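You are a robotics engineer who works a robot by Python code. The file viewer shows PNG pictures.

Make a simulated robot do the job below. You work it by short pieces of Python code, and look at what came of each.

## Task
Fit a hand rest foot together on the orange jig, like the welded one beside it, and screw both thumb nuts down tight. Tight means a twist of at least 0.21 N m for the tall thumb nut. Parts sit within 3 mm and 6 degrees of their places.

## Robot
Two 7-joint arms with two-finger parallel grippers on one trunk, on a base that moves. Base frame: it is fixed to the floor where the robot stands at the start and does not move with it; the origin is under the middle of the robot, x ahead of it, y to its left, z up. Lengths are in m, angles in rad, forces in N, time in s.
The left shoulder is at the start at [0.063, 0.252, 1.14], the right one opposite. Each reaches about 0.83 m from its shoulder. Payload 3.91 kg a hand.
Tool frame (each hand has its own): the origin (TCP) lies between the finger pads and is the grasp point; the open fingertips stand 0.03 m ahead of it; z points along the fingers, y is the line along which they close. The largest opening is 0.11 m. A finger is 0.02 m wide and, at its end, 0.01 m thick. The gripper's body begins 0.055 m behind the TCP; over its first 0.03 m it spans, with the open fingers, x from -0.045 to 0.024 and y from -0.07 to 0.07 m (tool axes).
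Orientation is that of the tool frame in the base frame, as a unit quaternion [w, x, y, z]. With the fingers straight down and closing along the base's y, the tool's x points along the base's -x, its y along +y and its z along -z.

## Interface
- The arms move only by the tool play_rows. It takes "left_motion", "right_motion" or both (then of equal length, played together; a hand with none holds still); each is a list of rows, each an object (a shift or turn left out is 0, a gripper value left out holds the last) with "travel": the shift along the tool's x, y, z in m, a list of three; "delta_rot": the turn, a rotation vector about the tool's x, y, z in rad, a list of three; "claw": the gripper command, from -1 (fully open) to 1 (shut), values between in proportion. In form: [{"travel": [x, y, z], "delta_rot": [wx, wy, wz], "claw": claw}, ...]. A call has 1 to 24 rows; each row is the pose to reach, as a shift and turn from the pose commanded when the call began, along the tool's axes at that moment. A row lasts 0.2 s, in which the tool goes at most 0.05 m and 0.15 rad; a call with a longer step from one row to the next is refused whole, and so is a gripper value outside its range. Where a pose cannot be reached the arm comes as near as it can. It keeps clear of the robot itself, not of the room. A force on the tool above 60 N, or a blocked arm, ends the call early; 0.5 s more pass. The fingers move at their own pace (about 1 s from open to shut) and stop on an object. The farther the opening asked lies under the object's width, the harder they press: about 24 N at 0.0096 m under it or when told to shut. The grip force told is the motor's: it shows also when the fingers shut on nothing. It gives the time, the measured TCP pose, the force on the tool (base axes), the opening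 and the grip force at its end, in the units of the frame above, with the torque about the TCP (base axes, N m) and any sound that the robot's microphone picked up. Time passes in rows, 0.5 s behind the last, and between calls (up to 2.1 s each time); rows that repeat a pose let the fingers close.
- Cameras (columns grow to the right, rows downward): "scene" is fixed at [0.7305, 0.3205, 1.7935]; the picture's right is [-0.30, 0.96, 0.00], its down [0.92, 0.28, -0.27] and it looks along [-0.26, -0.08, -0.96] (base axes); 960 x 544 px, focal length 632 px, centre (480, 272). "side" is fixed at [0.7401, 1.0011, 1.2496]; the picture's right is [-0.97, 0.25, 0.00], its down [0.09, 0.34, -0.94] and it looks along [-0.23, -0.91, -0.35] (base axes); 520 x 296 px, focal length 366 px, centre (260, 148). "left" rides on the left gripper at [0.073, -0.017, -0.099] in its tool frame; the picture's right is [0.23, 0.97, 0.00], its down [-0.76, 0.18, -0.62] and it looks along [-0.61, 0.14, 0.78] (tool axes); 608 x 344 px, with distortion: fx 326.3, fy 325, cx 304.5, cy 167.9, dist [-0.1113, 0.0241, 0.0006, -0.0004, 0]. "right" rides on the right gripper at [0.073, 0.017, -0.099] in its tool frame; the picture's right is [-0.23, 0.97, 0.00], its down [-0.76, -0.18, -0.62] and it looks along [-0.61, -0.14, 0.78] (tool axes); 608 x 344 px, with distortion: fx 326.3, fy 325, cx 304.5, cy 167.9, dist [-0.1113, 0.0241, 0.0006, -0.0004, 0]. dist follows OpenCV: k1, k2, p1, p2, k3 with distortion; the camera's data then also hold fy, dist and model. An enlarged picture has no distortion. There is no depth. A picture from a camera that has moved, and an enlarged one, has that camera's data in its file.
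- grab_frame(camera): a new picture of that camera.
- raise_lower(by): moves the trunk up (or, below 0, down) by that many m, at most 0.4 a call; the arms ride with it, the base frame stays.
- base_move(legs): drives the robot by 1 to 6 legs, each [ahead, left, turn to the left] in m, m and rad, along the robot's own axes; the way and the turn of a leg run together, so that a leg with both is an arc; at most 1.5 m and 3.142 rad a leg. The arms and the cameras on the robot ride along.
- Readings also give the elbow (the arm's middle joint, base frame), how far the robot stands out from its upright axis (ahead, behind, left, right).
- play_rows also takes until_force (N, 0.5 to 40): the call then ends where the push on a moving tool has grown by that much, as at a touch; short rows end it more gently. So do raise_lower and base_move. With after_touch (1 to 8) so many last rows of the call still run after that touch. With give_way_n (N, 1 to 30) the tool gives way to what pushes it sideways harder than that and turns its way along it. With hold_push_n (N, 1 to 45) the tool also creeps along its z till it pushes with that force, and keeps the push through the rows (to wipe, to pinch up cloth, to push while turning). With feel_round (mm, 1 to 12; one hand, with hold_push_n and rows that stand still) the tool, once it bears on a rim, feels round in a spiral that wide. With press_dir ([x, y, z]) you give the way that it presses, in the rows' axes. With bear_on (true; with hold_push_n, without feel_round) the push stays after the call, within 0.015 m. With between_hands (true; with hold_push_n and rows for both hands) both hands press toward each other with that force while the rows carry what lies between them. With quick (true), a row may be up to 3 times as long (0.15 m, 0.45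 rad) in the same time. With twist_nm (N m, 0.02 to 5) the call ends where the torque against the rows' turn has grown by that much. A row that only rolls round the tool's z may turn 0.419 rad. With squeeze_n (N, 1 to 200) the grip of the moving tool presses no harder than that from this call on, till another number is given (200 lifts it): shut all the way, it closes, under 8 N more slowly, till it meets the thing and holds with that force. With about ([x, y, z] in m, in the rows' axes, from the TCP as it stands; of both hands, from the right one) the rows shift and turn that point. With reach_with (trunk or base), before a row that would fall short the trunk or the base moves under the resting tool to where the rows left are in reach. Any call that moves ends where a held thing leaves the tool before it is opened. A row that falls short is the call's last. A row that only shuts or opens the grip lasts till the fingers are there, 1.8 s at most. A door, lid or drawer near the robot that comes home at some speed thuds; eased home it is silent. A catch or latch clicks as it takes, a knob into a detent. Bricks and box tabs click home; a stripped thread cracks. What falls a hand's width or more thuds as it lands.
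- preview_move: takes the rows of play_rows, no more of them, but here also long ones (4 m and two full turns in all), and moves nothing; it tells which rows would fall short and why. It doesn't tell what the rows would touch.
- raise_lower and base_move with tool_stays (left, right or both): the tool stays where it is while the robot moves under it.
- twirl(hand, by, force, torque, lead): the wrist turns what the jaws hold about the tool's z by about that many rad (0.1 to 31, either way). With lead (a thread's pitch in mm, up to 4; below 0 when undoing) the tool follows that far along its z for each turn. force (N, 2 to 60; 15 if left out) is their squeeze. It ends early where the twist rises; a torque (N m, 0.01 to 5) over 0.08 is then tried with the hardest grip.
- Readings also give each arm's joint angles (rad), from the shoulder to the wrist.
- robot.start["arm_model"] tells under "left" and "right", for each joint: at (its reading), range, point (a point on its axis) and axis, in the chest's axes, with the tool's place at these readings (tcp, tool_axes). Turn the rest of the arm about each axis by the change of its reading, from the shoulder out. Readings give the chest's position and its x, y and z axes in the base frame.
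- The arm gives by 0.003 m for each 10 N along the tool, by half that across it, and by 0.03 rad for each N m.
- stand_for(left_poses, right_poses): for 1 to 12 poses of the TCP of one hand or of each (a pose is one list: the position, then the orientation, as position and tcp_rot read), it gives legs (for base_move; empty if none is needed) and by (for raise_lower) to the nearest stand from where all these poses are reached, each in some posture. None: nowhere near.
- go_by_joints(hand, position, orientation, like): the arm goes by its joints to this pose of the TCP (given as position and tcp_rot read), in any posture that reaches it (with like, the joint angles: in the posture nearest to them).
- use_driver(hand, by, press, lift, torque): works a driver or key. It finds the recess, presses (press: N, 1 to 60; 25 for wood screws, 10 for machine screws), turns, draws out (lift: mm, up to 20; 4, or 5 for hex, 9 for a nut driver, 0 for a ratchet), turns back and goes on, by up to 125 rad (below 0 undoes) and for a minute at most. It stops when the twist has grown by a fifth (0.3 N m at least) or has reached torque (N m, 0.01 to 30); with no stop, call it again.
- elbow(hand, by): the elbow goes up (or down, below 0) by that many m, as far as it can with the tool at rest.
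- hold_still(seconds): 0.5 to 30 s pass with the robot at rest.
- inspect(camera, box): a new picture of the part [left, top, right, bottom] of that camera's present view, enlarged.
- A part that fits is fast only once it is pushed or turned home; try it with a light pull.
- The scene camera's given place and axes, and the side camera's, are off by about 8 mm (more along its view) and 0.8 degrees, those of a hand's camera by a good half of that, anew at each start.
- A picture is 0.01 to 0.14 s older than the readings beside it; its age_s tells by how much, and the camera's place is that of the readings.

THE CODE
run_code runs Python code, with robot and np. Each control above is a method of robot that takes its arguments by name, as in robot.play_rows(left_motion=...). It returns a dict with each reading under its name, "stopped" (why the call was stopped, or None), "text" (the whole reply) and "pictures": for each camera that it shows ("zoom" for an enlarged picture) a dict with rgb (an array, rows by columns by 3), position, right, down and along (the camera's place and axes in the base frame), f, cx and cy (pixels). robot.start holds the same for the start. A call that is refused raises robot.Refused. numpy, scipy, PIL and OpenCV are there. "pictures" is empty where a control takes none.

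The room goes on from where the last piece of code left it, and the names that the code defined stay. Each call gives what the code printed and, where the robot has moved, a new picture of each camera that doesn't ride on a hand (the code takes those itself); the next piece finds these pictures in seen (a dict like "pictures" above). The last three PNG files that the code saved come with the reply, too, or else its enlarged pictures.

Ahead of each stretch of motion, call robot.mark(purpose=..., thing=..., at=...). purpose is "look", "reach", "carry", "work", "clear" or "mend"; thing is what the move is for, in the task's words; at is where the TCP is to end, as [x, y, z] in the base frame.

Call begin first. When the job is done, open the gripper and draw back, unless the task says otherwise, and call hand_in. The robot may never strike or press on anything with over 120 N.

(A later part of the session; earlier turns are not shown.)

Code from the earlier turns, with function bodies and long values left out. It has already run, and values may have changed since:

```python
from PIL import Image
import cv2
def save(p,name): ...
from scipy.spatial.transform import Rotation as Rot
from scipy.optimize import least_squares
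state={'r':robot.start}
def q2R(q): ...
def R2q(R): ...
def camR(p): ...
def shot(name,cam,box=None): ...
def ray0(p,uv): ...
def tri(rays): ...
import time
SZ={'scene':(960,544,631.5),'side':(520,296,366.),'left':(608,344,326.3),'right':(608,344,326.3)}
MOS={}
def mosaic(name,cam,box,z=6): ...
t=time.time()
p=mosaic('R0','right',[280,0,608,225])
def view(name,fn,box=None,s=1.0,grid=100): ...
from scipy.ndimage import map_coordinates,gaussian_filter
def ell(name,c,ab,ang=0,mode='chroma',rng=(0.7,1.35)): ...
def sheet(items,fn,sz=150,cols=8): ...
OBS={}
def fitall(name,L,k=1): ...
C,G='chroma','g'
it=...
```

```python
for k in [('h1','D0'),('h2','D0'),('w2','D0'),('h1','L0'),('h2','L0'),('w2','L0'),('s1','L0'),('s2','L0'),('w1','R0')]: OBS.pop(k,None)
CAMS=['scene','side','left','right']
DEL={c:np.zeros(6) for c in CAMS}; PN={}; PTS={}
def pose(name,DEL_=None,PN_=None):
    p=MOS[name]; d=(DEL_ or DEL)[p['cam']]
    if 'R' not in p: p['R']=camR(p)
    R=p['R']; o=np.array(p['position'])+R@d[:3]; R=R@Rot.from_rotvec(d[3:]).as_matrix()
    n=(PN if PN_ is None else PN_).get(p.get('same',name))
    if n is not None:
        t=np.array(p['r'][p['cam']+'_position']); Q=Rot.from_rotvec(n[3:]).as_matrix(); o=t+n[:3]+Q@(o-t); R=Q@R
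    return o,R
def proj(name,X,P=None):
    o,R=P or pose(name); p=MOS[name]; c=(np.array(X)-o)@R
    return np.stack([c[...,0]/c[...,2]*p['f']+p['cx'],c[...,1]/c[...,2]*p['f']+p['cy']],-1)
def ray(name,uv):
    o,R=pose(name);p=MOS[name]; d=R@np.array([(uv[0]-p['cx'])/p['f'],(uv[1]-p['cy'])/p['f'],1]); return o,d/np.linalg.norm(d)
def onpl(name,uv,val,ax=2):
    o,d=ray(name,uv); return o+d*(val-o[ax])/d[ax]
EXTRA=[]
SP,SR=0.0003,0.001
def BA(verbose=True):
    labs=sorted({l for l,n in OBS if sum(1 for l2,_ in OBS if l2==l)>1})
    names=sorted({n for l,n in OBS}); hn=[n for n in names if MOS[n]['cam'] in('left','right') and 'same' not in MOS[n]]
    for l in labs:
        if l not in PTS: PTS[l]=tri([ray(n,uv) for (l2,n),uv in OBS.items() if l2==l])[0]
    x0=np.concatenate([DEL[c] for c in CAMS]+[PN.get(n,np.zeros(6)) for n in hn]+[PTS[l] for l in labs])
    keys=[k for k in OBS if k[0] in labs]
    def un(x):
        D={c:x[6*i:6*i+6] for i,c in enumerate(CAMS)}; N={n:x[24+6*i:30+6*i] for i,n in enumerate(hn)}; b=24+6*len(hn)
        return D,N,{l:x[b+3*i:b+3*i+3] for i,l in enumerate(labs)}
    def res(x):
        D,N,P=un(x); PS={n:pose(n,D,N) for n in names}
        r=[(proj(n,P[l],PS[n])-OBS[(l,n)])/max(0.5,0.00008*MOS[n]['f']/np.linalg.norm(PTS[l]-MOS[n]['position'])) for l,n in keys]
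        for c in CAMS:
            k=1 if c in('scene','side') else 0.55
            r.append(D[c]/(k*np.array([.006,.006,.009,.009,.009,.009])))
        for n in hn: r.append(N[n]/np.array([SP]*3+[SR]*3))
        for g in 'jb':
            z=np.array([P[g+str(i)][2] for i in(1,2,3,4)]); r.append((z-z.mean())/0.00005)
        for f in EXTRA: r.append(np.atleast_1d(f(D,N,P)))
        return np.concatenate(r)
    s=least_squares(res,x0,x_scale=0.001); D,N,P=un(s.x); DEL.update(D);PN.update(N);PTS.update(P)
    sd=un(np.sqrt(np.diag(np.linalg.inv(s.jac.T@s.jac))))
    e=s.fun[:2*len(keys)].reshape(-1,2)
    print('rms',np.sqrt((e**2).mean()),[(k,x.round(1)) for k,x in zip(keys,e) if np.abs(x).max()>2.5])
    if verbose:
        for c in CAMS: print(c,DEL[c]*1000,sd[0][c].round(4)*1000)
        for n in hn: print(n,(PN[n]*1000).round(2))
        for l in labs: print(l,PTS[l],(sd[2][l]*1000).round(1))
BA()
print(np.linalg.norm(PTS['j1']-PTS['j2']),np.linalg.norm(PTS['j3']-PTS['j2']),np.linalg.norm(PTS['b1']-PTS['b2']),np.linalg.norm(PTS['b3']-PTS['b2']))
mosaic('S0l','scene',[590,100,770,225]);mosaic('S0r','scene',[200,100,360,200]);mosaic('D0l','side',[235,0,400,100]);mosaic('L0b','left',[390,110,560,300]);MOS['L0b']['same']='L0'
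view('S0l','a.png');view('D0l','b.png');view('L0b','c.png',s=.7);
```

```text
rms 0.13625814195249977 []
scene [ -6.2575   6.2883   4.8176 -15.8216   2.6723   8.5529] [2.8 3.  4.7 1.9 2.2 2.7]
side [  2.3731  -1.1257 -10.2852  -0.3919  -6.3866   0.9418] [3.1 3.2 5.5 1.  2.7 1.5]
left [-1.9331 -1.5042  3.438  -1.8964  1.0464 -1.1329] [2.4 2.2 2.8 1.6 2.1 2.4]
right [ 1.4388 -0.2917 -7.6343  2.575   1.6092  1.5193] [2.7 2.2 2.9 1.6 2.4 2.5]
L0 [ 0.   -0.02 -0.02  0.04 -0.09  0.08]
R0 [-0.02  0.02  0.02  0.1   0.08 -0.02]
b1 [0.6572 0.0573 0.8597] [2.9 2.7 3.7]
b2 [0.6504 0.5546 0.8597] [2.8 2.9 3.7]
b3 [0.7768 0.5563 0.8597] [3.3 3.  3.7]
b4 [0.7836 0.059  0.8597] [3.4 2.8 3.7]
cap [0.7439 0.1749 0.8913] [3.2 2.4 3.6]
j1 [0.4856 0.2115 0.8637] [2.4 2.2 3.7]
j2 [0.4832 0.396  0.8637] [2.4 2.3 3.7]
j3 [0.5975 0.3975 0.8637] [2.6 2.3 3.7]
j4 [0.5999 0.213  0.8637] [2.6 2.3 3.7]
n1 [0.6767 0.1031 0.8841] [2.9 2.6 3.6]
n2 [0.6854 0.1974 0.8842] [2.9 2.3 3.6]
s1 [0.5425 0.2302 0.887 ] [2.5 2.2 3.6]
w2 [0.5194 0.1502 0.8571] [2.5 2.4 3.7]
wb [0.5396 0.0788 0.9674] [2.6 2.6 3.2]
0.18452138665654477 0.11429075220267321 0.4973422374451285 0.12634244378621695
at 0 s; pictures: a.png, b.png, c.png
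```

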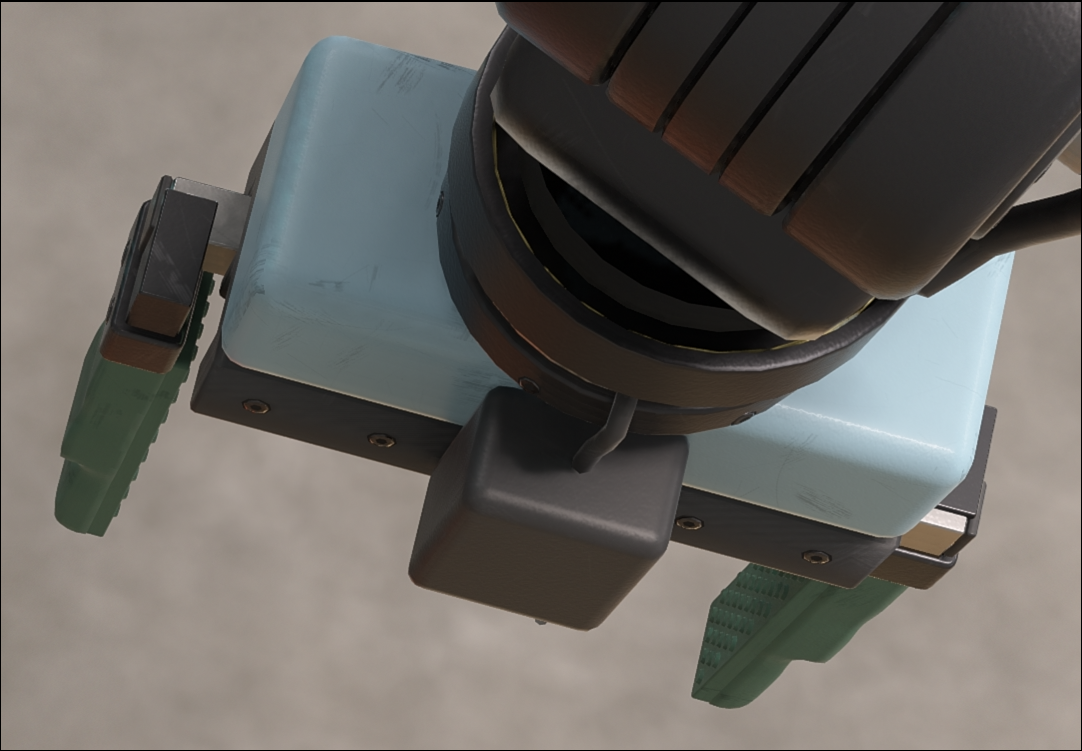

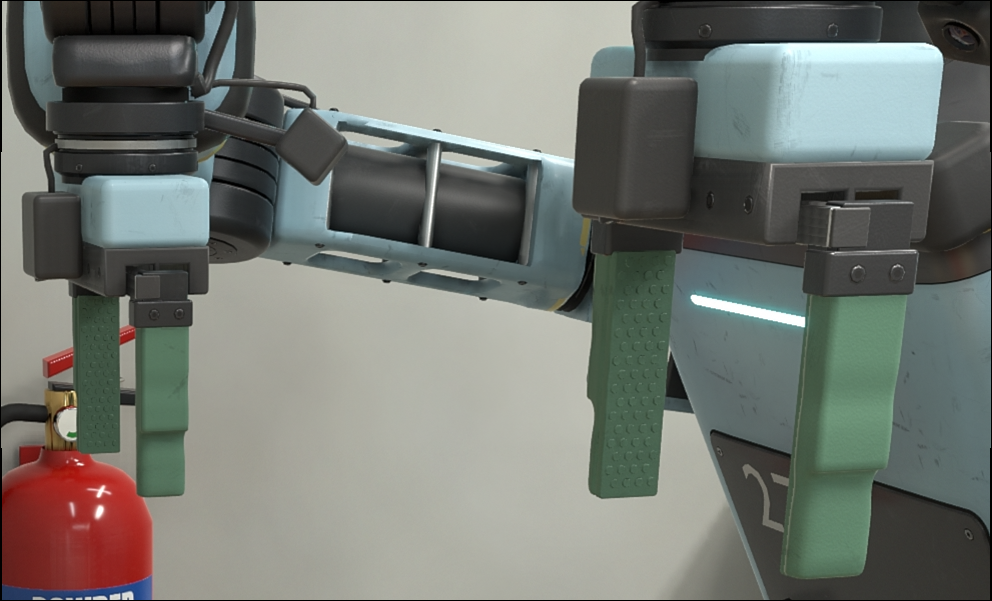

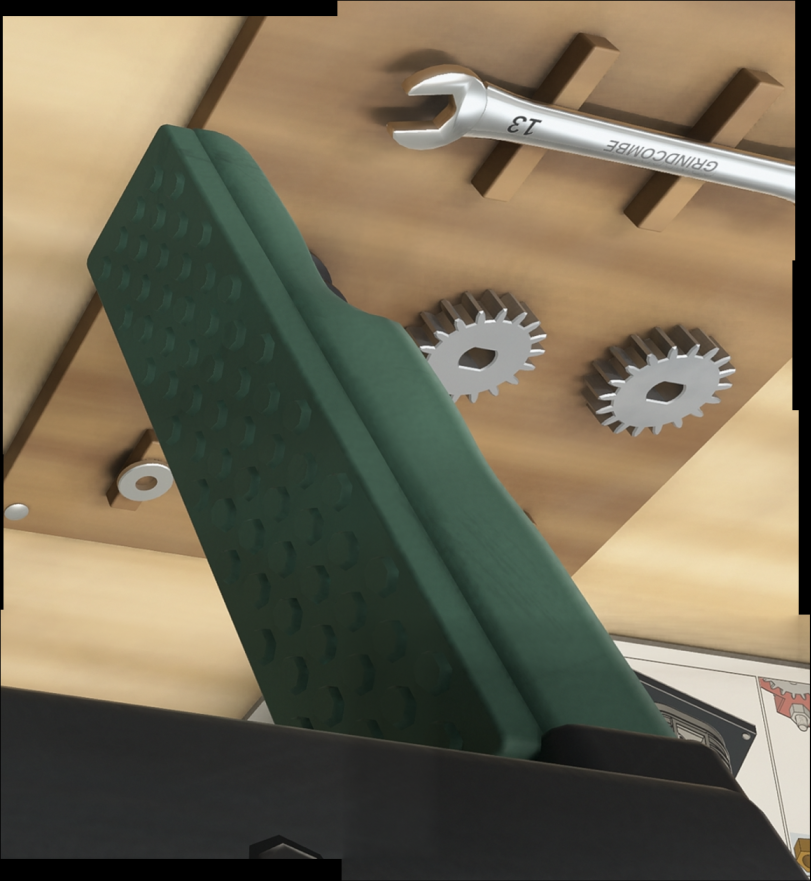

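```python
def crops(items,fn,R=20,sz=240,cols=5):
    T=[]
    for lab,name,c in items:
        x0,y0=int(round(c[0]))-R,int(round(c[1]))-R; s=sz/(2*R)
        P=np.array(Image.fromarray(MOS[name]['rgb']).crop([x0,y0,x0+2*R,y0+2*R])).astype(float)
        P=((P-P.min())/(P.max()-P.min()+1))**0.8*255
        P=cv2.resize(P.astype(np.uint8),(sz,sz),interpolation=cv2.INTER_CUBIC)
        cv2.drawMarker(P,(int((c[0]-x0)*s),int((c[1]-y0)*s)),(255,0,0),cv2.MARKER_CROSS,12,1)
        for k in range(0,2*R,5):
            cv2.line(P,(int(k*s),sz-5),(int(k*s),sz),(255,255,0),1);cv2.line(P,(0,int(k*s)),(5,int(k*s)),(255,255,0),1)
        cv2.putText(P,f'{name} {lab} {c[0]:.1f},{c[1]:.1f}',(8,12),0,0.4,(0,0,255),1,cv2.LINE_AA); T.append(P)
    while len(T)%cols: T.append(np.zeros((sz,sz,3),np.uint8))
    Image.fromarray(np.vstack([np.hstack(T[i:i+cols]) for i in range(0,len(T),cols)])).save(fn)
mosaic('L0c','left',[20,230,580,340],z=3);MOS['L0c']['same']='L0'
mosaic('R0c','right',[60,120,540,315],z=3);MOS['R0c']['same']='R0'
TO=[(('left',-1,-1),'D0l',(601,498)),(('left',1,-1),'D0l',(657,495)),(('right',1,-1),'D0l',(120,451)),(('left',-1,1),'D0l',(781,574)),
(('left',1,1),'L0b',(162/.7,124/.7)),(('left',-1,1),'L0b',(86/.7,263/.7)),(('left',1,-1),'L0',(1260,608)),(('left',-1,-1),'L0',(1266,856)),
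(('right',1,1),'R0',(844,646)),(('right',-1,1),'R0',(850,882)),(('left',-1,-1),'S0l',(104,537)),(('left',-1,1),'S0l',(691,697))]
crops([(str(a[1:]),n,c) for a,n,c in TO],'a.png',R=24,cols=4,sz=288)
view('L0c','b.png',s=.6);view('R0c','c.png',s=.75);
```

```text
at 0 s; pictures: a.png, b.png, c.png
```

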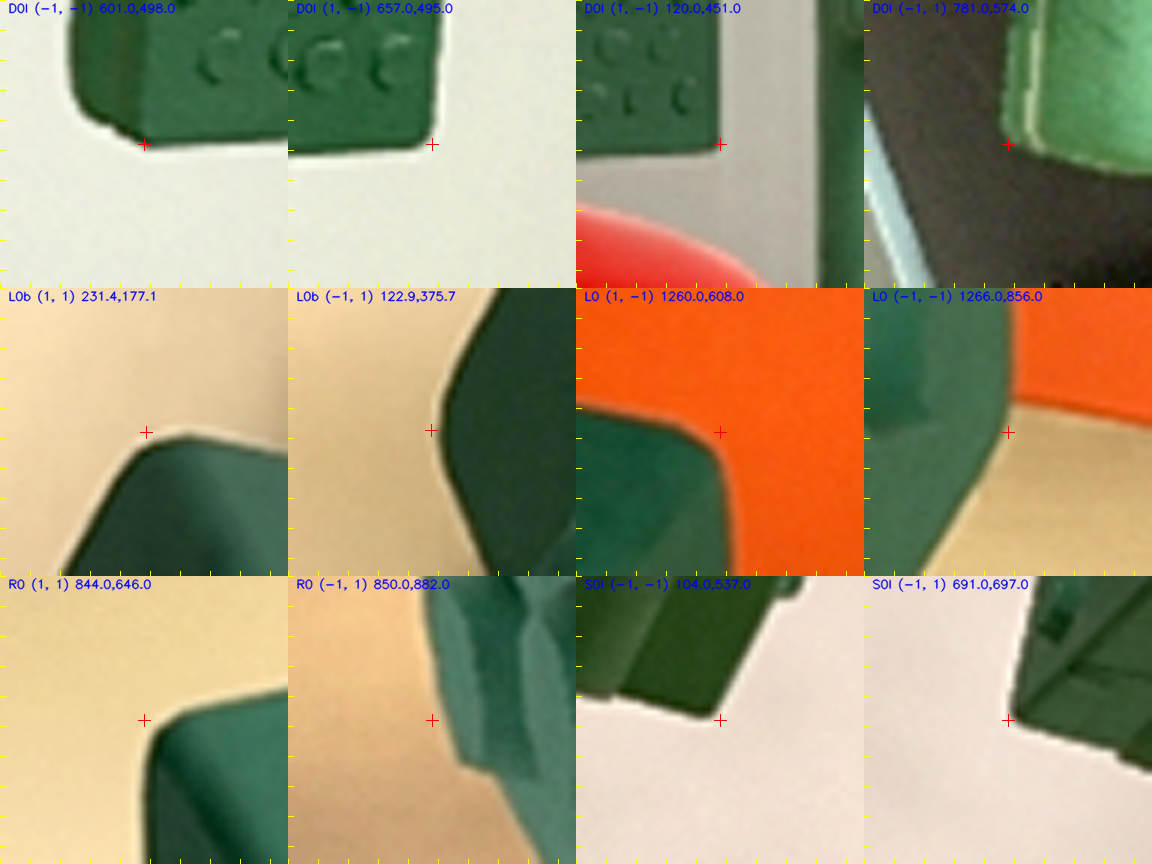

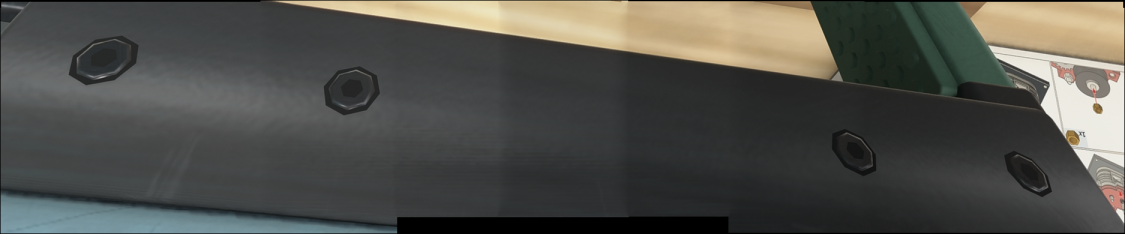

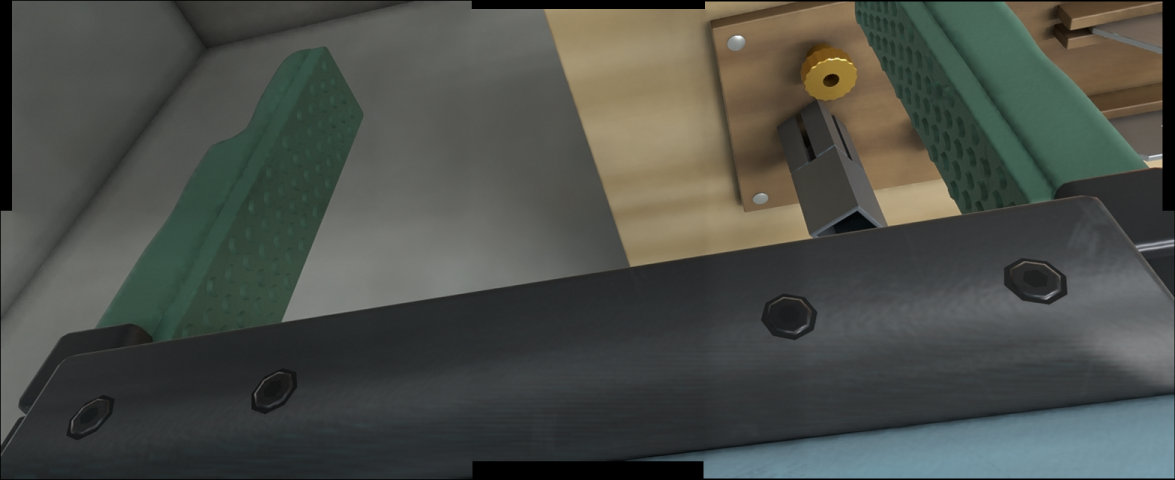

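```python
TOBS=[('T','left',-1,-1,'D0l',(601,499),1.2),('T','left',1,-1,'D0l',(657,495.7),1.2),('T','right',1,-1,'D0l',(120.3,452.3),1.2),('T','left',-1,1,'D0l',(780,573.5),2),
('T','left',1,1,'L0b',(232,176.5),3),('T','left',-1,1,'L0b',(122.5,375.7),3),('T','left',1,-1,'L0',(1261,608),3),('T','left',-1,-1,'L0',(1267,854),3),
('T','right',1,1,'R0',(844,646),3),('T','left',-1,-1,'S0l',(102.7,537),2),('T','left',-1,1,'S0l',(691.3,697),2),
('T','right',1,-1,'R0c',(326/.75,46/.75),2.5),('T','right',-1,-1,'R0c',(364.5/.75,115/.75),2.5)]
its=[]
for lab,h,sx,sy,n,c,ab,an in [('Q2','left',1,-1,'L0c',(103.5/.6,60/.6),(58,36),-20),('Q1','left',1,-1,'L0c',(352/.6,90.5/.6),(47,38),-20),('Q1','left',1,1,'L0c',(854/.6,152/.6),(44,29),48),('Q2','left',1,1,'L0c',(1028/.6,173.5/.6),(47,26),43),
 ('Q2','right',1,-1,'R0c',(90.5/.75,417/.75),(37,20),-42),('Q1','right',1,-1,'R0c',(274/.75,391/.75),(35,23),-42),('Q1','right',1,1,'R0c',(789/.75,316.5/.75),(36,30),10),('Q2','right',1,1,'R0c',(1035.5/.75,281/.75),(43,30),15),
 ('Q2','left',-1,-1,'S0l',(256,407),(15,7.5),12),('Q1','left',-1,-1,'S0l',(382,441),(15,7.5),12),('Q1','left',-1,1,'S0l',(689.5,523.5),(15,7.5),5),('Q2','left',-1,1,'S0l',(816.5,557.5),(15,7.5),3)]:
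    e=ell(n,c,ab,an,'g',rng=(0.93,1.15)); its.append((lab,n,e)); TOBS.append((lab,h,sx,sy,n,e[0] if n!='S0l' else c,1.5))
sheet(its,'a.png',cols=6,sz=190)
TOBS+=[('Q2','left',-1,1,'D0l',(749,204),1),('Q1','left',-1,1,'D0l',(710.5,200.5),1)]
for n in('L0','R0'):
    p=MOS[n];h=p['cam'];Rt=q2R(p['r'][h+'_tcp_rot']);print(Rt.T@p['R'],Rt.T@(p['position']-p['r'][h+'_position']))
def mount(h):
    a=np.arctan2(.2273,.9738); t=np.arctan2(.6237,.7816); s=1 if h=='left' else -1
    r=np.array([s*np.sin(a),np.cos(a),0]); al=np.array([-np.cos(a)*np.sin(t),s*np.sin(a)*np.sin(t),np.cos(t)])
    return np.stack([r,np.cross(al,r),al],1)
MNT={h:mount(h) for h in('left','right')}
HP={}  # (fixed picture, hand) -> hand picture at the same rest
for n in('S0l','D0l'): HP[(n,'left')]='L0';HP[(n,'right')]='R0'
def toolpose(n,N=None):
    n=MOS[n].get('same',n);p=MOS[n];h=p['cam']
    if 'R' not in p:p['R']=camR(p)
    R=p['R']@MNT[h].T;t=np.array(p['r'][h+'_position']);k=(PN if N is None else N).get(n,np.zeros(6))
    return t+k[:3],Rot.from_rotvec(k[3:]).as_matrix()@R
PTS.update(T=np.array([.01,0,.03]),Q1=np.array([.023,.028,-.066]),Q2=np.array([.023,.05,-.066]))
def toolres(D,N,P):
    r=[]
    for lab,h,sx,sy,n,c,sg in TOBS:
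        m=HP.get((n,h),n);t,R=toolpose(m,N);q=P[lab].copy()
        if lab=='T': q[1]+=0.055
        r.append((proj(n,t+R@(q*[sx,sy,1]),pose(n,D,N))-c)/sg)
    r.append((P['T']-[.01,0.0003,.03])/[.001,.0006,.0005])
    return np.concatenate(r)
EXTRA[:]=[toolres]
import inspect as _i
XL=['T','Q1','Q2']
def BA(verbose=True):
    labs=sorted({l for l,n in OBS if sum(1 for l2,_ in OBS if l2==l)>1})+XL
    names=sorted({n for l,n in OBS}); hn=sorted({MOS[n].get('same',n) for n in names if MOS[n]['cam'] in('left','right')})
    for l in labs:
        if l not in PTS: PTS[l]=tri([ray(n,uv) for (l2,n),uv in OBS.items() if l2==l])[0]
    x0=np.concatenate([DEL[c] for c in CAMS]+[PN.get(n,np.zeros(6)) for n in hn]+[PTS[l] for l in labs])
    keys=[k for k in OBS if k[0] in labs]
    sg={(l,n):max(0.5,0.00008*MOS[n]['f']/np.linalg.norm(PTS[l]-MOS[n]['position'])) for l,n in keys}
    def un(x):
        D={c:x[6*i:6*i+6] for i,c in enumerate(CAMS)}; N={n:x[24+6*i:30+6*i] for i,n in enumerate(hn)}; b=24+6*len(hn)
        return D,N,{l:x[b+3*i:b+3*i+3] for i,l in enumerate(labs)}
    def res(x):
        D,N,P=un(x); PS={n:pose(n,D,N) for n in names}
        r=[(proj(n,P[l],PS[n])-OBS[(l,n)])/sg[(l,n)] for l,n in keys]
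        for c in CAMS:
            k=1 if c in('scene','side') else 0.55
            r.append(D[c]/(k*np.array([.006,.006,.009,.009,.009,.009])))
        for n in hn: r.append(N[n]/np.array([SP]*3+[SR]*3))
        for g in 'jb':
            z=np.array([P[g+str(i)][2] for i in(1,2,3,4)]); r.append((z-z.mean())/0.00005)
        for f in EXTRA: r.append(np.atleast_1d(f(D,N,P)))
        return np.concatenate(r)
    s=least_squares(res,x0,x_scale=0.001); D,N,P=un(s.x); DEL.update(D);PN.update(N);PTS.update(P)
    sd=un(np.sqrt(np.diag(np.linalg.inv(s.jac.T@s.jac))))
    e=s.fun[:2*len(keys)].reshape(-1,2)
    print('rms',np.sqrt((e**2).mean()),[(k,x.round(1)) for k,x in zip(keys,e) if np.abs(x).max()>2.5])
    if verbose:
        for c in CAMS: print(c,(DEL[c]*1000).round(2),sd[0][c].round(4)*1000)
        for n in hn: print(n,(PN[n]*1000).round(2))
        for l in labs: print(l,PTS[l],(sd[2][l]*1000).round(1))
BA(); print(toolres(DEL,PN,PTS).round(1))
```

```text
[[ 0.2267 -0.7606 -0.6084]
 [ 0.974   0.1786  0.1397]
 [ 0.0024 -0.6242  0.7812]] [ 0.0736 -0.016  -0.0988]
[[-0.2278 -0.7619 -0.6064]
 [ 0.9737 -0.1778 -0.1425]
 [ 0.0007 -0.6229  0.7823]] [ 0.0708  0.0172 -0.0987]
rms 0.17402839960232896 []
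scene [ -5.85   3.06   7.36 -15.94   4.36  13.8 ] [0.8 0.8 1.  1.1 0.9 0.9]
side [ 1.72 -1.   -8.08  0.09 -1.23  2.54] [0.9 0.8 1.2 0.6 1.  0.9]
left [ 0.02 -3.43  2.88 -1.94 -2.07  2.96] [0.1 0.3 0.5 1.  0.9 0.8]
right [  1.89  -4.22 -10.75   2.57  -1.18   6.25] [0.1 0.4 0.5 1.2 1.3 1. ]
L0 [-0.1  -0.07  0.24 -0.23 -0.25 -0.29]
R0 [ 0.1   0.08 -0.24 -0.16  0.2  -0.06]
b1 [0.6523 0.0578 0.8601] [0.4 0.5 0.7]
b2 [0.6482 0.5541 0.8601] [0.5 0.5 0.7]
b3 [0.7743 0.555  0.8601] [0.7 0.5 0.7]
b4 [0.7783 0.0589 0.8601] [0.6 0.5 0.7]
cap [0.7394 0.1747 0.8916] [0.5 0.4 0.8]
j1 [0.4819 0.2126 0.8642] [0.3 0.3 0.7]
j2 [0.4805 0.3967 0.8642] [0.4 0.3 0.7]
j3 [0.5945 0.3976 0.8642] [0.4 0.3 0.7]
j4 [0.5959 0.2135 0.8642] [0.4 0.3 0.7]
n1 [0.6719 0.1034 0.8845] [0.4 0.4 0.7]
n2 [0.6811 0.1975 0.8846] [0.4 0.4 0.7]
s1 [0.5388 0.231  0.8875] [0.4 0.3 0.7]
w2 [0.5152 0.1512 0.8575] [0.4 0.3 0.8]
wb [0.5351 0.0799 0.9676] [0.3 0.3 0.6]
T [0.0097 0.0008 0.0299] [0.1 0.1 0.5]
Q1 [ 0.0233  0.0252 -0.0643] [0.2 0.1 0.5]
Q2 [ 0.0234  0.0459 -0.0643] [0.2 0.1 0.5]
[-0.3 -0.3  0.1 -0.1 -0.3 -0.6  0.4 -0.1  0.3 -0.4  0.3 -0.7  0.2  0.2  0.2  0.3  0.2  0.1  0.1  0.6 -0.2  0.4  0.2  0.1  0.  -0.2 -0.1 -0.2  0.1 -0.1  0.2
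 -0.2 -0.5  0.6 -0.4 -0.2 -0.1 -0.2  0.   0.3  0.2  0.   0.4  0.3 -0.1 -0.4 -0.2 -0.4 -0.1  0.  -0.2  0.6 -0.  -0.2 -0.3  0.8 -0.1]
at 0 s; pictures: a.png
```

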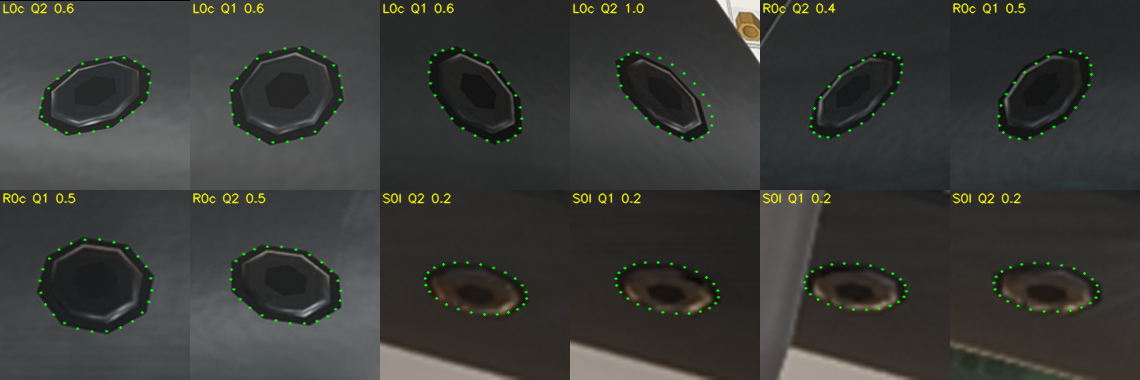

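```python
MP={'left':np.array([.073,-.017,-.099]),'right':np.array([.073,.017,-.099])}
def toolpose(n,N=None):
    n=MOS[n].get('same',n);p=MOS[n];h=p['cam']
    if 'R' not in p:p['R']=camR(p)
    R=p['R']@MNT[h].T;t=np.array(p['position'])-R@MP[h];k=(PN if N is None else N).get(n,np.zeros(6))
    return t+k[:3],Rot.from_rotvec(k[3:]).as_matrix()@R
SP=0.0007
def readres(D,N,P):
    return np.concatenate([(toolpose(n,N)[0]-MOS[n]['r'][MOS[n]['cam']+'_position'])/0.0007 for n in N])
EXTRA[:]=[toolres,readres]
BA()
def T3(**kw):
    X,e=tri([ray(n,uv) for n,uv in kw.items()]); return X,(np.array(e)*1000).round(2)
print('h1',T3(S0=OBS[('h1','S0')],D0=(294,602),L0=(1634,1303)))
print('h2',T3(S0=OBS[('h2','S0')],D0=(347.5,897),L0=(2188,1389)))
print('s2',onpl('S0',OBS[('s2','S0')],PTS['s1'][2]))
def ortho(name,o,u,v,ur,vr,s=8,step=10,gam=1):
    o,u,v=[np.array(a,float) for a in(o,u,v)]
    U,V=np.meshgrid(np.arange(ur[0],ur[1],1/s)+.5/s,np.arange(vr[0],vr[1],1/s)+.5/s)
    uv=proj(name,o+U[...,None]*u/1000+V[...,None]*v/1000).astype(np.float32)-.5
    im=cv2.remap(MOS[name]['rgb'],uv[...,0],uv[...,1],cv2.INTER_CUBIC)
    if gam!=1: im=(255*(im/255)**gam).astype(np.uint8)
    if step:
        for a in range(int(np.ceil(ur[0]/step))*step,int(ur[1])+1,step):
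            cv2.putText(im,str(a),(int((a-ur[0])*s)-8,11),0,.35,(255,255,0),1,cv2.LINE_AA)
            for b in range(int(np.ceil(vr[0]/step))*step,int(vr[1])+1,step):
                cv2.drawMarker(im,(int((a-ur[0])*s),int((b-vr[0])*s)),(0,255,0),cv2.MARKER_CROSS,4,1)
        for b in range(int(np.ceil(vr[0]/step))*step,int(vr[1])+1,step): cv2.putText(im,str(b),(1,int((b-vr[0])*s)+4),0,.35,(255,255,0),1,cv2.LINE_AA)
    return im
def sv(im,fn): Image.fromarray(im).save(fn)
print(robot.inspect(camera='left',box=[0,0,100,100]).keys())
```

```text
rms 0.15372542560533056 []
scene [ -5.62   3.35   6.59 -16.17   4.34  12.62] [0.9 0.9 1.4 1.1 0.9 1. ]
side [ 2.29 -0.66 -9.36  0.06 -2.27  2.08] [1.  0.9 1.6 0.6 1.1 1. ]
left [ 0.79 -3.76  2.67 -2.09 -1.46  2.43] [0.1 0.3 0.5 1.1 0.9 0.8]
right [ 2.4  -2.87 -9.47  2.61 -0.47  5.64] [0.1 0.4 0.5 1.3 1.3 1. ]
L0 [ 0.39 -0.47  0.39 -0.19 -0.26  0.2 ]
R0 [-1.2   0.04 -0.13 -0.24  0.23  0.18]
b1 [0.653  0.0582 0.8598] [0.6 0.6 0.8]
b2 [0.6484 0.5549 0.8598] [0.7 0.7 0.8]
b3 [0.7746 0.556  0.8598] [0.8 0.8 0.8]
b4 [0.7792 0.0594 0.8598] [0.7 0.7 0.8]
cap [0.7401 0.1752 0.8913] [0.7 0.5 0.8]
j1 [0.4823 0.2129 0.8638] [0.4 0.4 0.8]
j2 [0.4806 0.3972 0.8638] [0.5 0.5 0.8]
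j3 [0.5948 0.3982 0.8638] [0.5 0.5 0.8]
j4 [0.5965 0.214  0.8638] [0.5 0.4 0.8]
n1 [0.6726 0.1038 0.8842] [0.6 0.5 0.8]
n2 [0.6817 0.198  0.8843] [0.6 0.5 0.8]
s1 [0.5392 0.2314 0.8872] [0.5 0.4 0.8]
w2 [0.5157 0.1515 0.8572] [0.5 0.4 0.9]
wb [0.5357 0.0801 0.9674] [0.4 0.5 0.7]
T [0.0097 0.0009 0.0299] [0.1 0.1 0.5]
Q1 [ 0.0233  0.0252 -0.0644] [0.2 0.1 0.5]
Q2 [ 0.0234  0.046  -0.0644] [0.2 0.1 0.5]
h1 (array([0.713 , 0.3883, 0.8813]), array([0.12, 0.21, 0.29]))
h2 (array([0.7116, 0.5364, 0.8811]), array([0.12, 0.11, 0.15]))
s2 [0.5379 0.3796 0.8872]
dict_keys(['stopped', 'text', '2.93 times; it has an f, cx and cy of its own', 'pictures'])
at 0 s; pictures: 124_zoom.png
```

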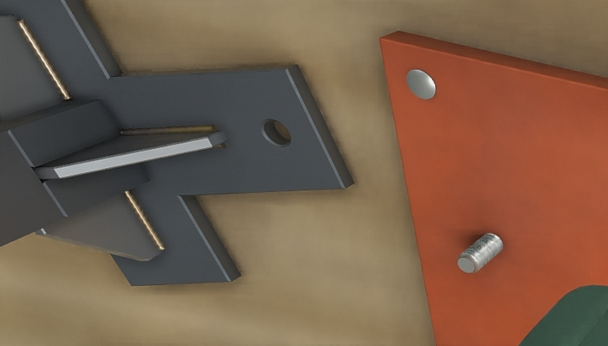

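```python
zp=0.8813
h1=onpl('S0',OBS[('h1','S0')],zp);h2=onpl('S0',OBS[('h2','S0')],zp);PC=(h1+h2)/2;U=(h2-h1)/np.linalg.norm(h2-h1);V=np.array([U[1],-U[0],0]);print(PC,U,np.linalg.norm(h2-h1))
sv(ortho('S0',PC,U,V,(-100,100),(-66,66),6),'a.png')
# rib top corners
print('long',T3(S0=(484*2,768*2),L0=(556*2,699*2)),T3(S0=(574*2,792*2),L0=(643*2,711*2)))
print('short',T3(S0=(528*2,615.5*2),L0=(545*2,596*2),R0=(857*2,486*2)),T3(S0=(616*2,639.5*2),L0=(639*2,609.5*2),R0=(981*2,464*2)))
print('tube',T3(S0=(83*2,573*2),D0=(207,101.5)),T3(S0=(148*2,554*2),D0=(250.5,115.5),R0=(427*2,688*2)),T3(S0=(163*2,619*2),D0=(194,131.5)),T3(S0=(97*2,640*2),D0=(150.5,117.5)))
```

```text
[0.7124 0.4623 0.8813] [-0.0093  1.      0.    ] 0.14818831439611135
long (array([0.7496, 0.2663, 0.9069]), array([0.31, 0.31])) (array([0.7482, 0.3084, 0.9073]), array([0.11, 0.11]))
short (array([0.6793, 0.2662, 0.9076]), array([0.45, 0.17, 0.59])) (array([0.6786, 0.3077, 0.9077]), array([0.17, 0.26, 0.23]))
tube (array([0.7202, 0.076 , 0.9494]), array([0.3, 0.3])) (array([0.7037, 0.0998, 0.9491]), array([0.65, 0.44, 0.49])) (array([0.7282, 0.1165, 0.9499]), array([0.5, 0.5])) (array([0.7451, 0.092 , 0.9494]), array([0.16, 0.16]))
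at 0 s; pictures: a.png
```

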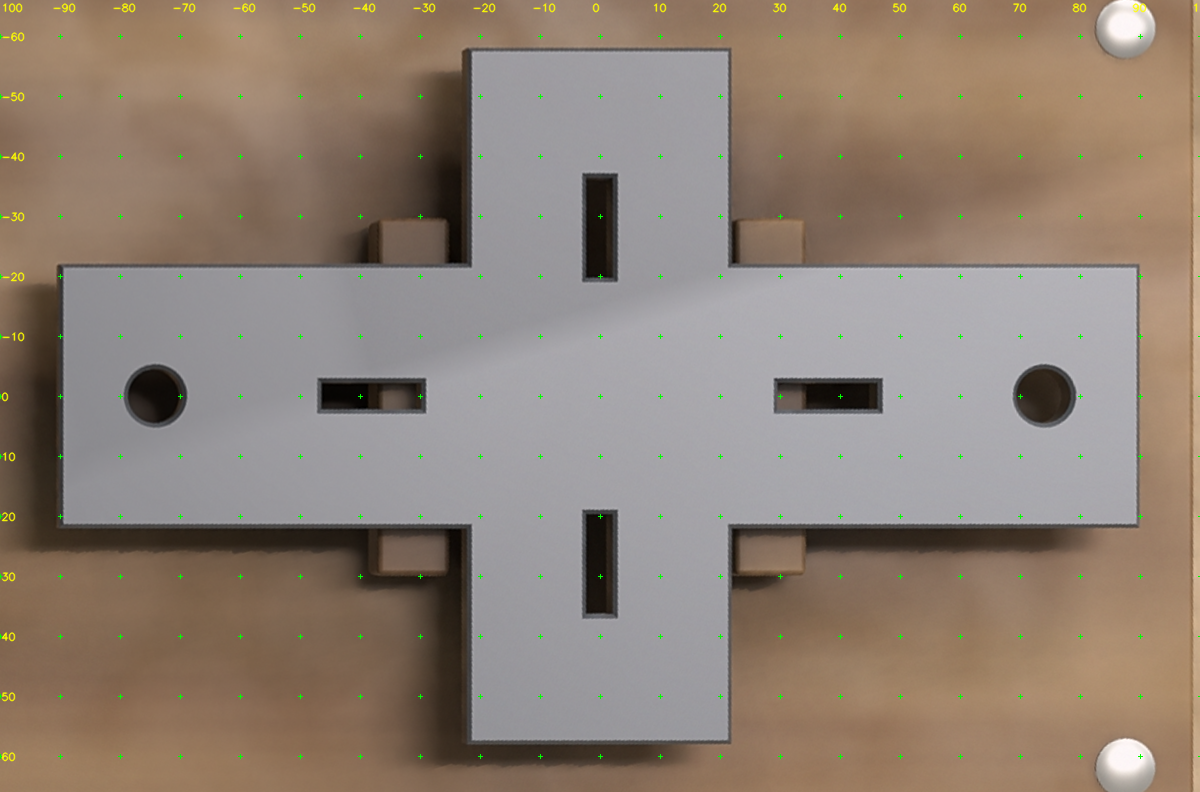

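```python
Z=np.array([0,0,1.])
RL=np.array([.7489,.2873,.9075]);RS=np.array([.679,.287,.9075])
sv(np.vstack([ortho('S0',RS,U,V,(-65,65),(-14,14),9),ortho('S0',RL,U,V,(-65,65),(-14,14),9),ortho('L0',RL-.002*V,U,-Z,(-65,65),(-5,55),9,gam=.7)]),'a.png')
W=np.array([.5357,.0801,.8572]);WU=PTS['w2']-W;WU[2]=0;print(np.linalg.norm(WU));WU/=np.linalg.norm(WU);WV=np.array([WU[1],-WU[0],0])
sv(np.vstack([ortho('R0',RS-.002*V,U,-Z,(-65,65),(-5,55),9,gam=.7),np.hstack([ortho('S0',[.7243,.096,.9495],[0,1,0],[1,0,0],(-26,26),(-26,26),7.5,gam=.7),ortho('S0',[.7401,.1752,.877],[0,1,0],[1,0,0],(-26,26),(-26,26),7.5),ortho('S0',PTS['n2'],[0,1,0],[1,0,0],(-26,26),(-26,26),7.5)])[:,:1170]]),'b.png')
def sidev(n,c,ur,vr,s,**k):
    d=np.array(c)-pose(n)[0];d[2]=0;d/=np.linalg.norm(d);return ortho(n,c,[d[1],-d[0],0],-Z,ur,vr,s,**k)
sv(np.hstack([sidev('D0',[x,y,.86],(-w,w),(-115,20),5,gam=.8) for x,y,w in[(.7243,.096,25),(.7401,.1752,25),(.6726,.1038,20),(.6817,.198,20),(.5379,.3796,12),(.5357,.0801,30)]]),'c.png')
```

```text
0.07415200969821828
at 0 s; pictures: a.png, b.png, c.png
```

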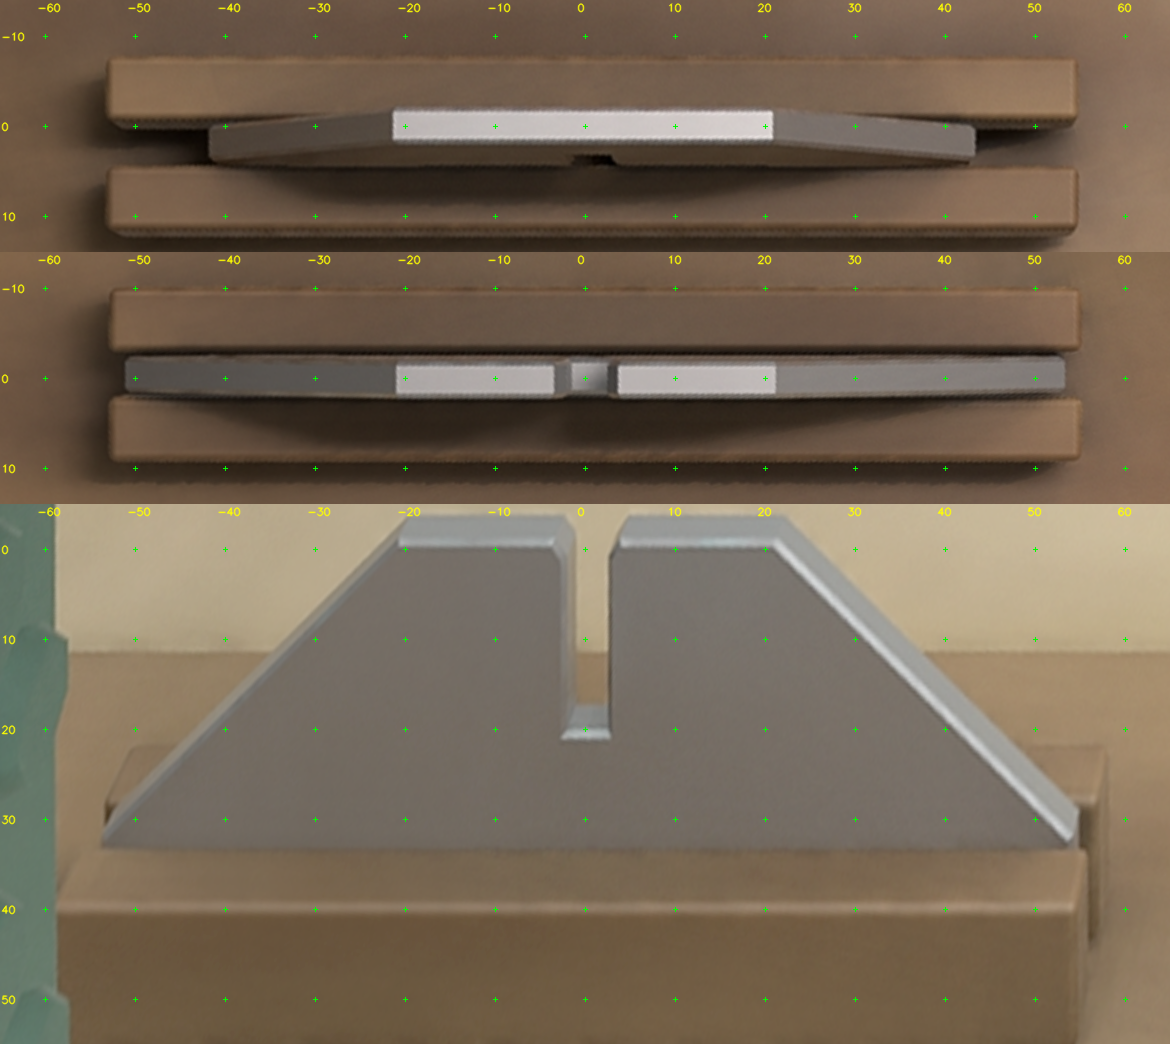

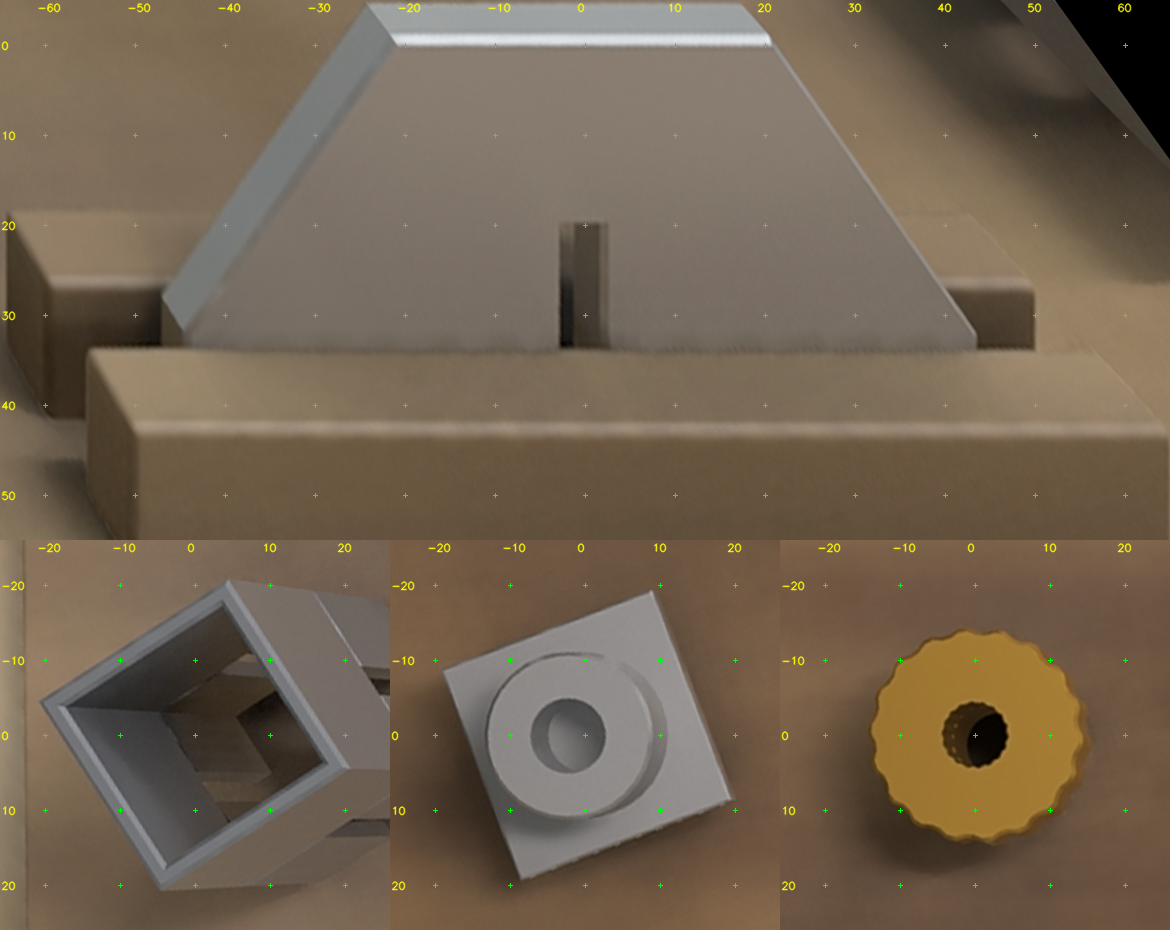

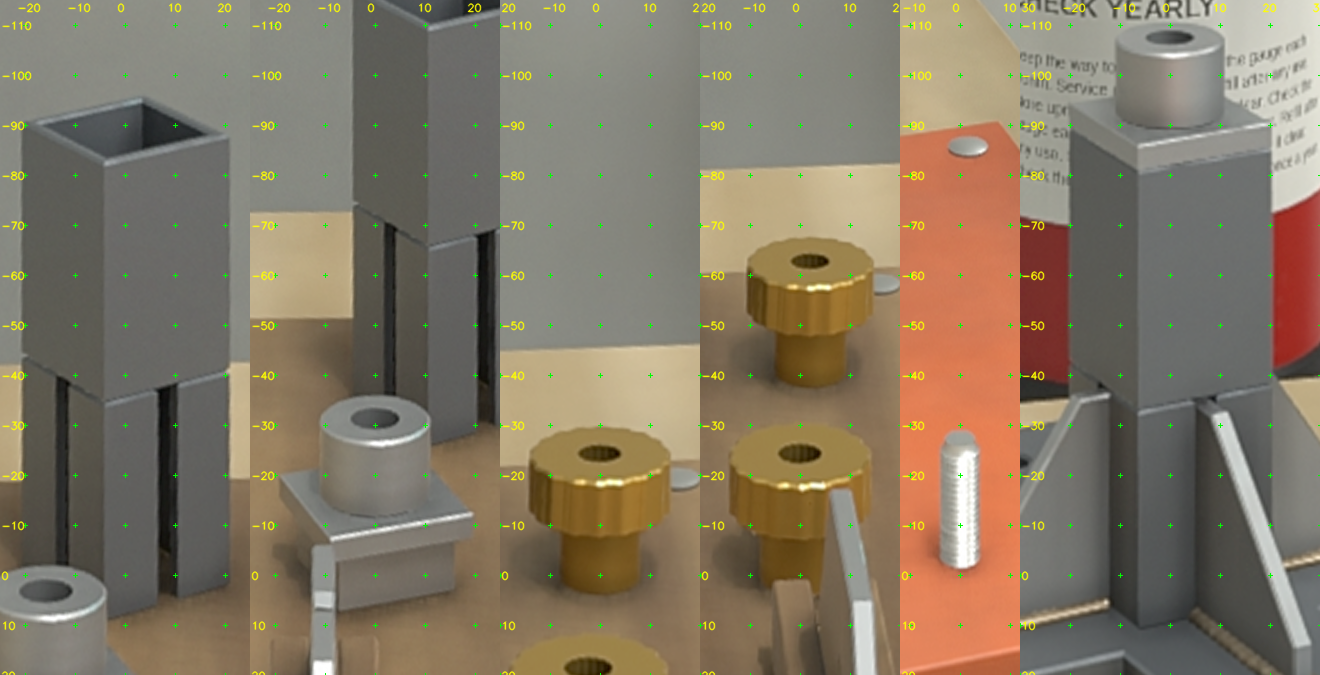

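```python
R0_=np.diag([-1.,1,-1])
def RY(deg): return Rot.from_euler('z',deg,degrees=True).as_matrix()@R0_
def P7(p,deg): return [float(x) for x in list(p)+R2q(RY(deg))]
JC=np.array([.5386,.3055,.8635])
for s in(1,-1):
    L=[P7([.7124,.4623,.904],45*s),P7([.7489,.2873,.915],90*s),P7([.7489,.2873,.99],90*s),P7([.679,.287,.915],90*s),P7([.7243,.096,.945],33),P7([.7243,.096,1.03],33),P7([.74,.175,.908],20),P7([.6726,.1038,.904],45*s),P7([.5386,.3055,.895],45*s),P7([.5386,.3055,1.04],0),P7([.539,.2314,.917],135*s),P7([.538,.38,.917],135*s)]
    print(robot.stand_for(left_poses=L)['text'])
def relrow(p0,Ra,p,R,claw=None):
    d={'travel':[float(x) for x in Ra.T@(np.array(p)-p0)],'delta_rot':[float(x) for x in Rot.from_matrix(Ra.T@R).as_rotvec()]}
    if claw is not None:d['claw']=float(np.clip(claw,-1,1))
    return d
p0,Ra=toolpose('L0')
for p,y in[([.7124,.4623,.904],45),([.7124,.4623,.904],-45),([.7489,.2873,.915],90),([.7243,.096,.945],33),([.5386,.3055,.895],45)]:
    print(p,y,robot.preview_move(left_motion=[relrow(p0,Ra,p,RY(y))])['text'])
print('table edge',onpl('S0',(600*2,155*2),.8495),onpl('S0',(104*2,20*2),.8495))
save(shot('t','side',[280,0,520,296]),'a.png')
```

```text
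legs: [[0.15, 0.0, 0.0], [0.0, 0.0, -0.262]]
by: 0.0
legs: [[0.15, 0.0, 0.0], [0.0, 0.0, -0.262]]
by: 0.0
[0.7124, 0.4623, 0.904] 45 left hand would fall short: row 1 (row 1: joint 2 at its end (1 is at the shoulder); short by 0.067 m and 0.14 rad; no clear posture reaches the last pose from here; it does with the base 0.1 m ahead and 0.0 to the left; it does with the tool turned by [0.0, -0.524, 0.0] rad about the base axes; with reach_with the robot looks for a place from which the rows are in reach)
[0.7124, 0.4623, 0.904] -45 left hand would fall short: row 1 (row 1: joint 2 at its end (1 is at the shoulder); short by 0.067 m and 0.14 rad; no clear posture reaches the last pose from here; it does with the base 0.1 m ahead and 0.0 to the left; it does with the tool turned by [0.0, -0.524, 0.0] rad about the base axes; with reach_with the robot looks for a place from which the rows are in reach)
[0.7489, 0.2873, 0.915] 90 left hand would fall short: row 1 (row 1: joint 2 at its end (1 is at the shoulder); short by 0.126 m and 0.471 rad; no clear posture reaches the last pose from here; it does with the base 0.1 m ahead and 0.0 to the left; it does with the tool turned by [0.0, -0.524, 0.0] rad about the base axes; with reach_with the robot looks for a place from which the rows are in reach)
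[0.7243, 0.096, 0.945] 33 left hand would fall short: row 1 (row 1: joint 2 at its end (1 is at the shoulder); short by 0.204 m and 0.227 rad; no clear posture reaches the last pose from here; it does with the base 0.1 m ahead and 0.0 to the left; it does with the tool turned by [-0.105, -0.506, 0.0] rad about the base axes; with reach_with the robot looks for a place from which the rows are in reach)
[0.5386, 0.3055, 0.895] 45 every row is in reach
table edge [0.4401 0.2295 0.8495] [ 0.4425 -0.0436  0.8495]
at 0 s; pictures: scene, side, a.png
```

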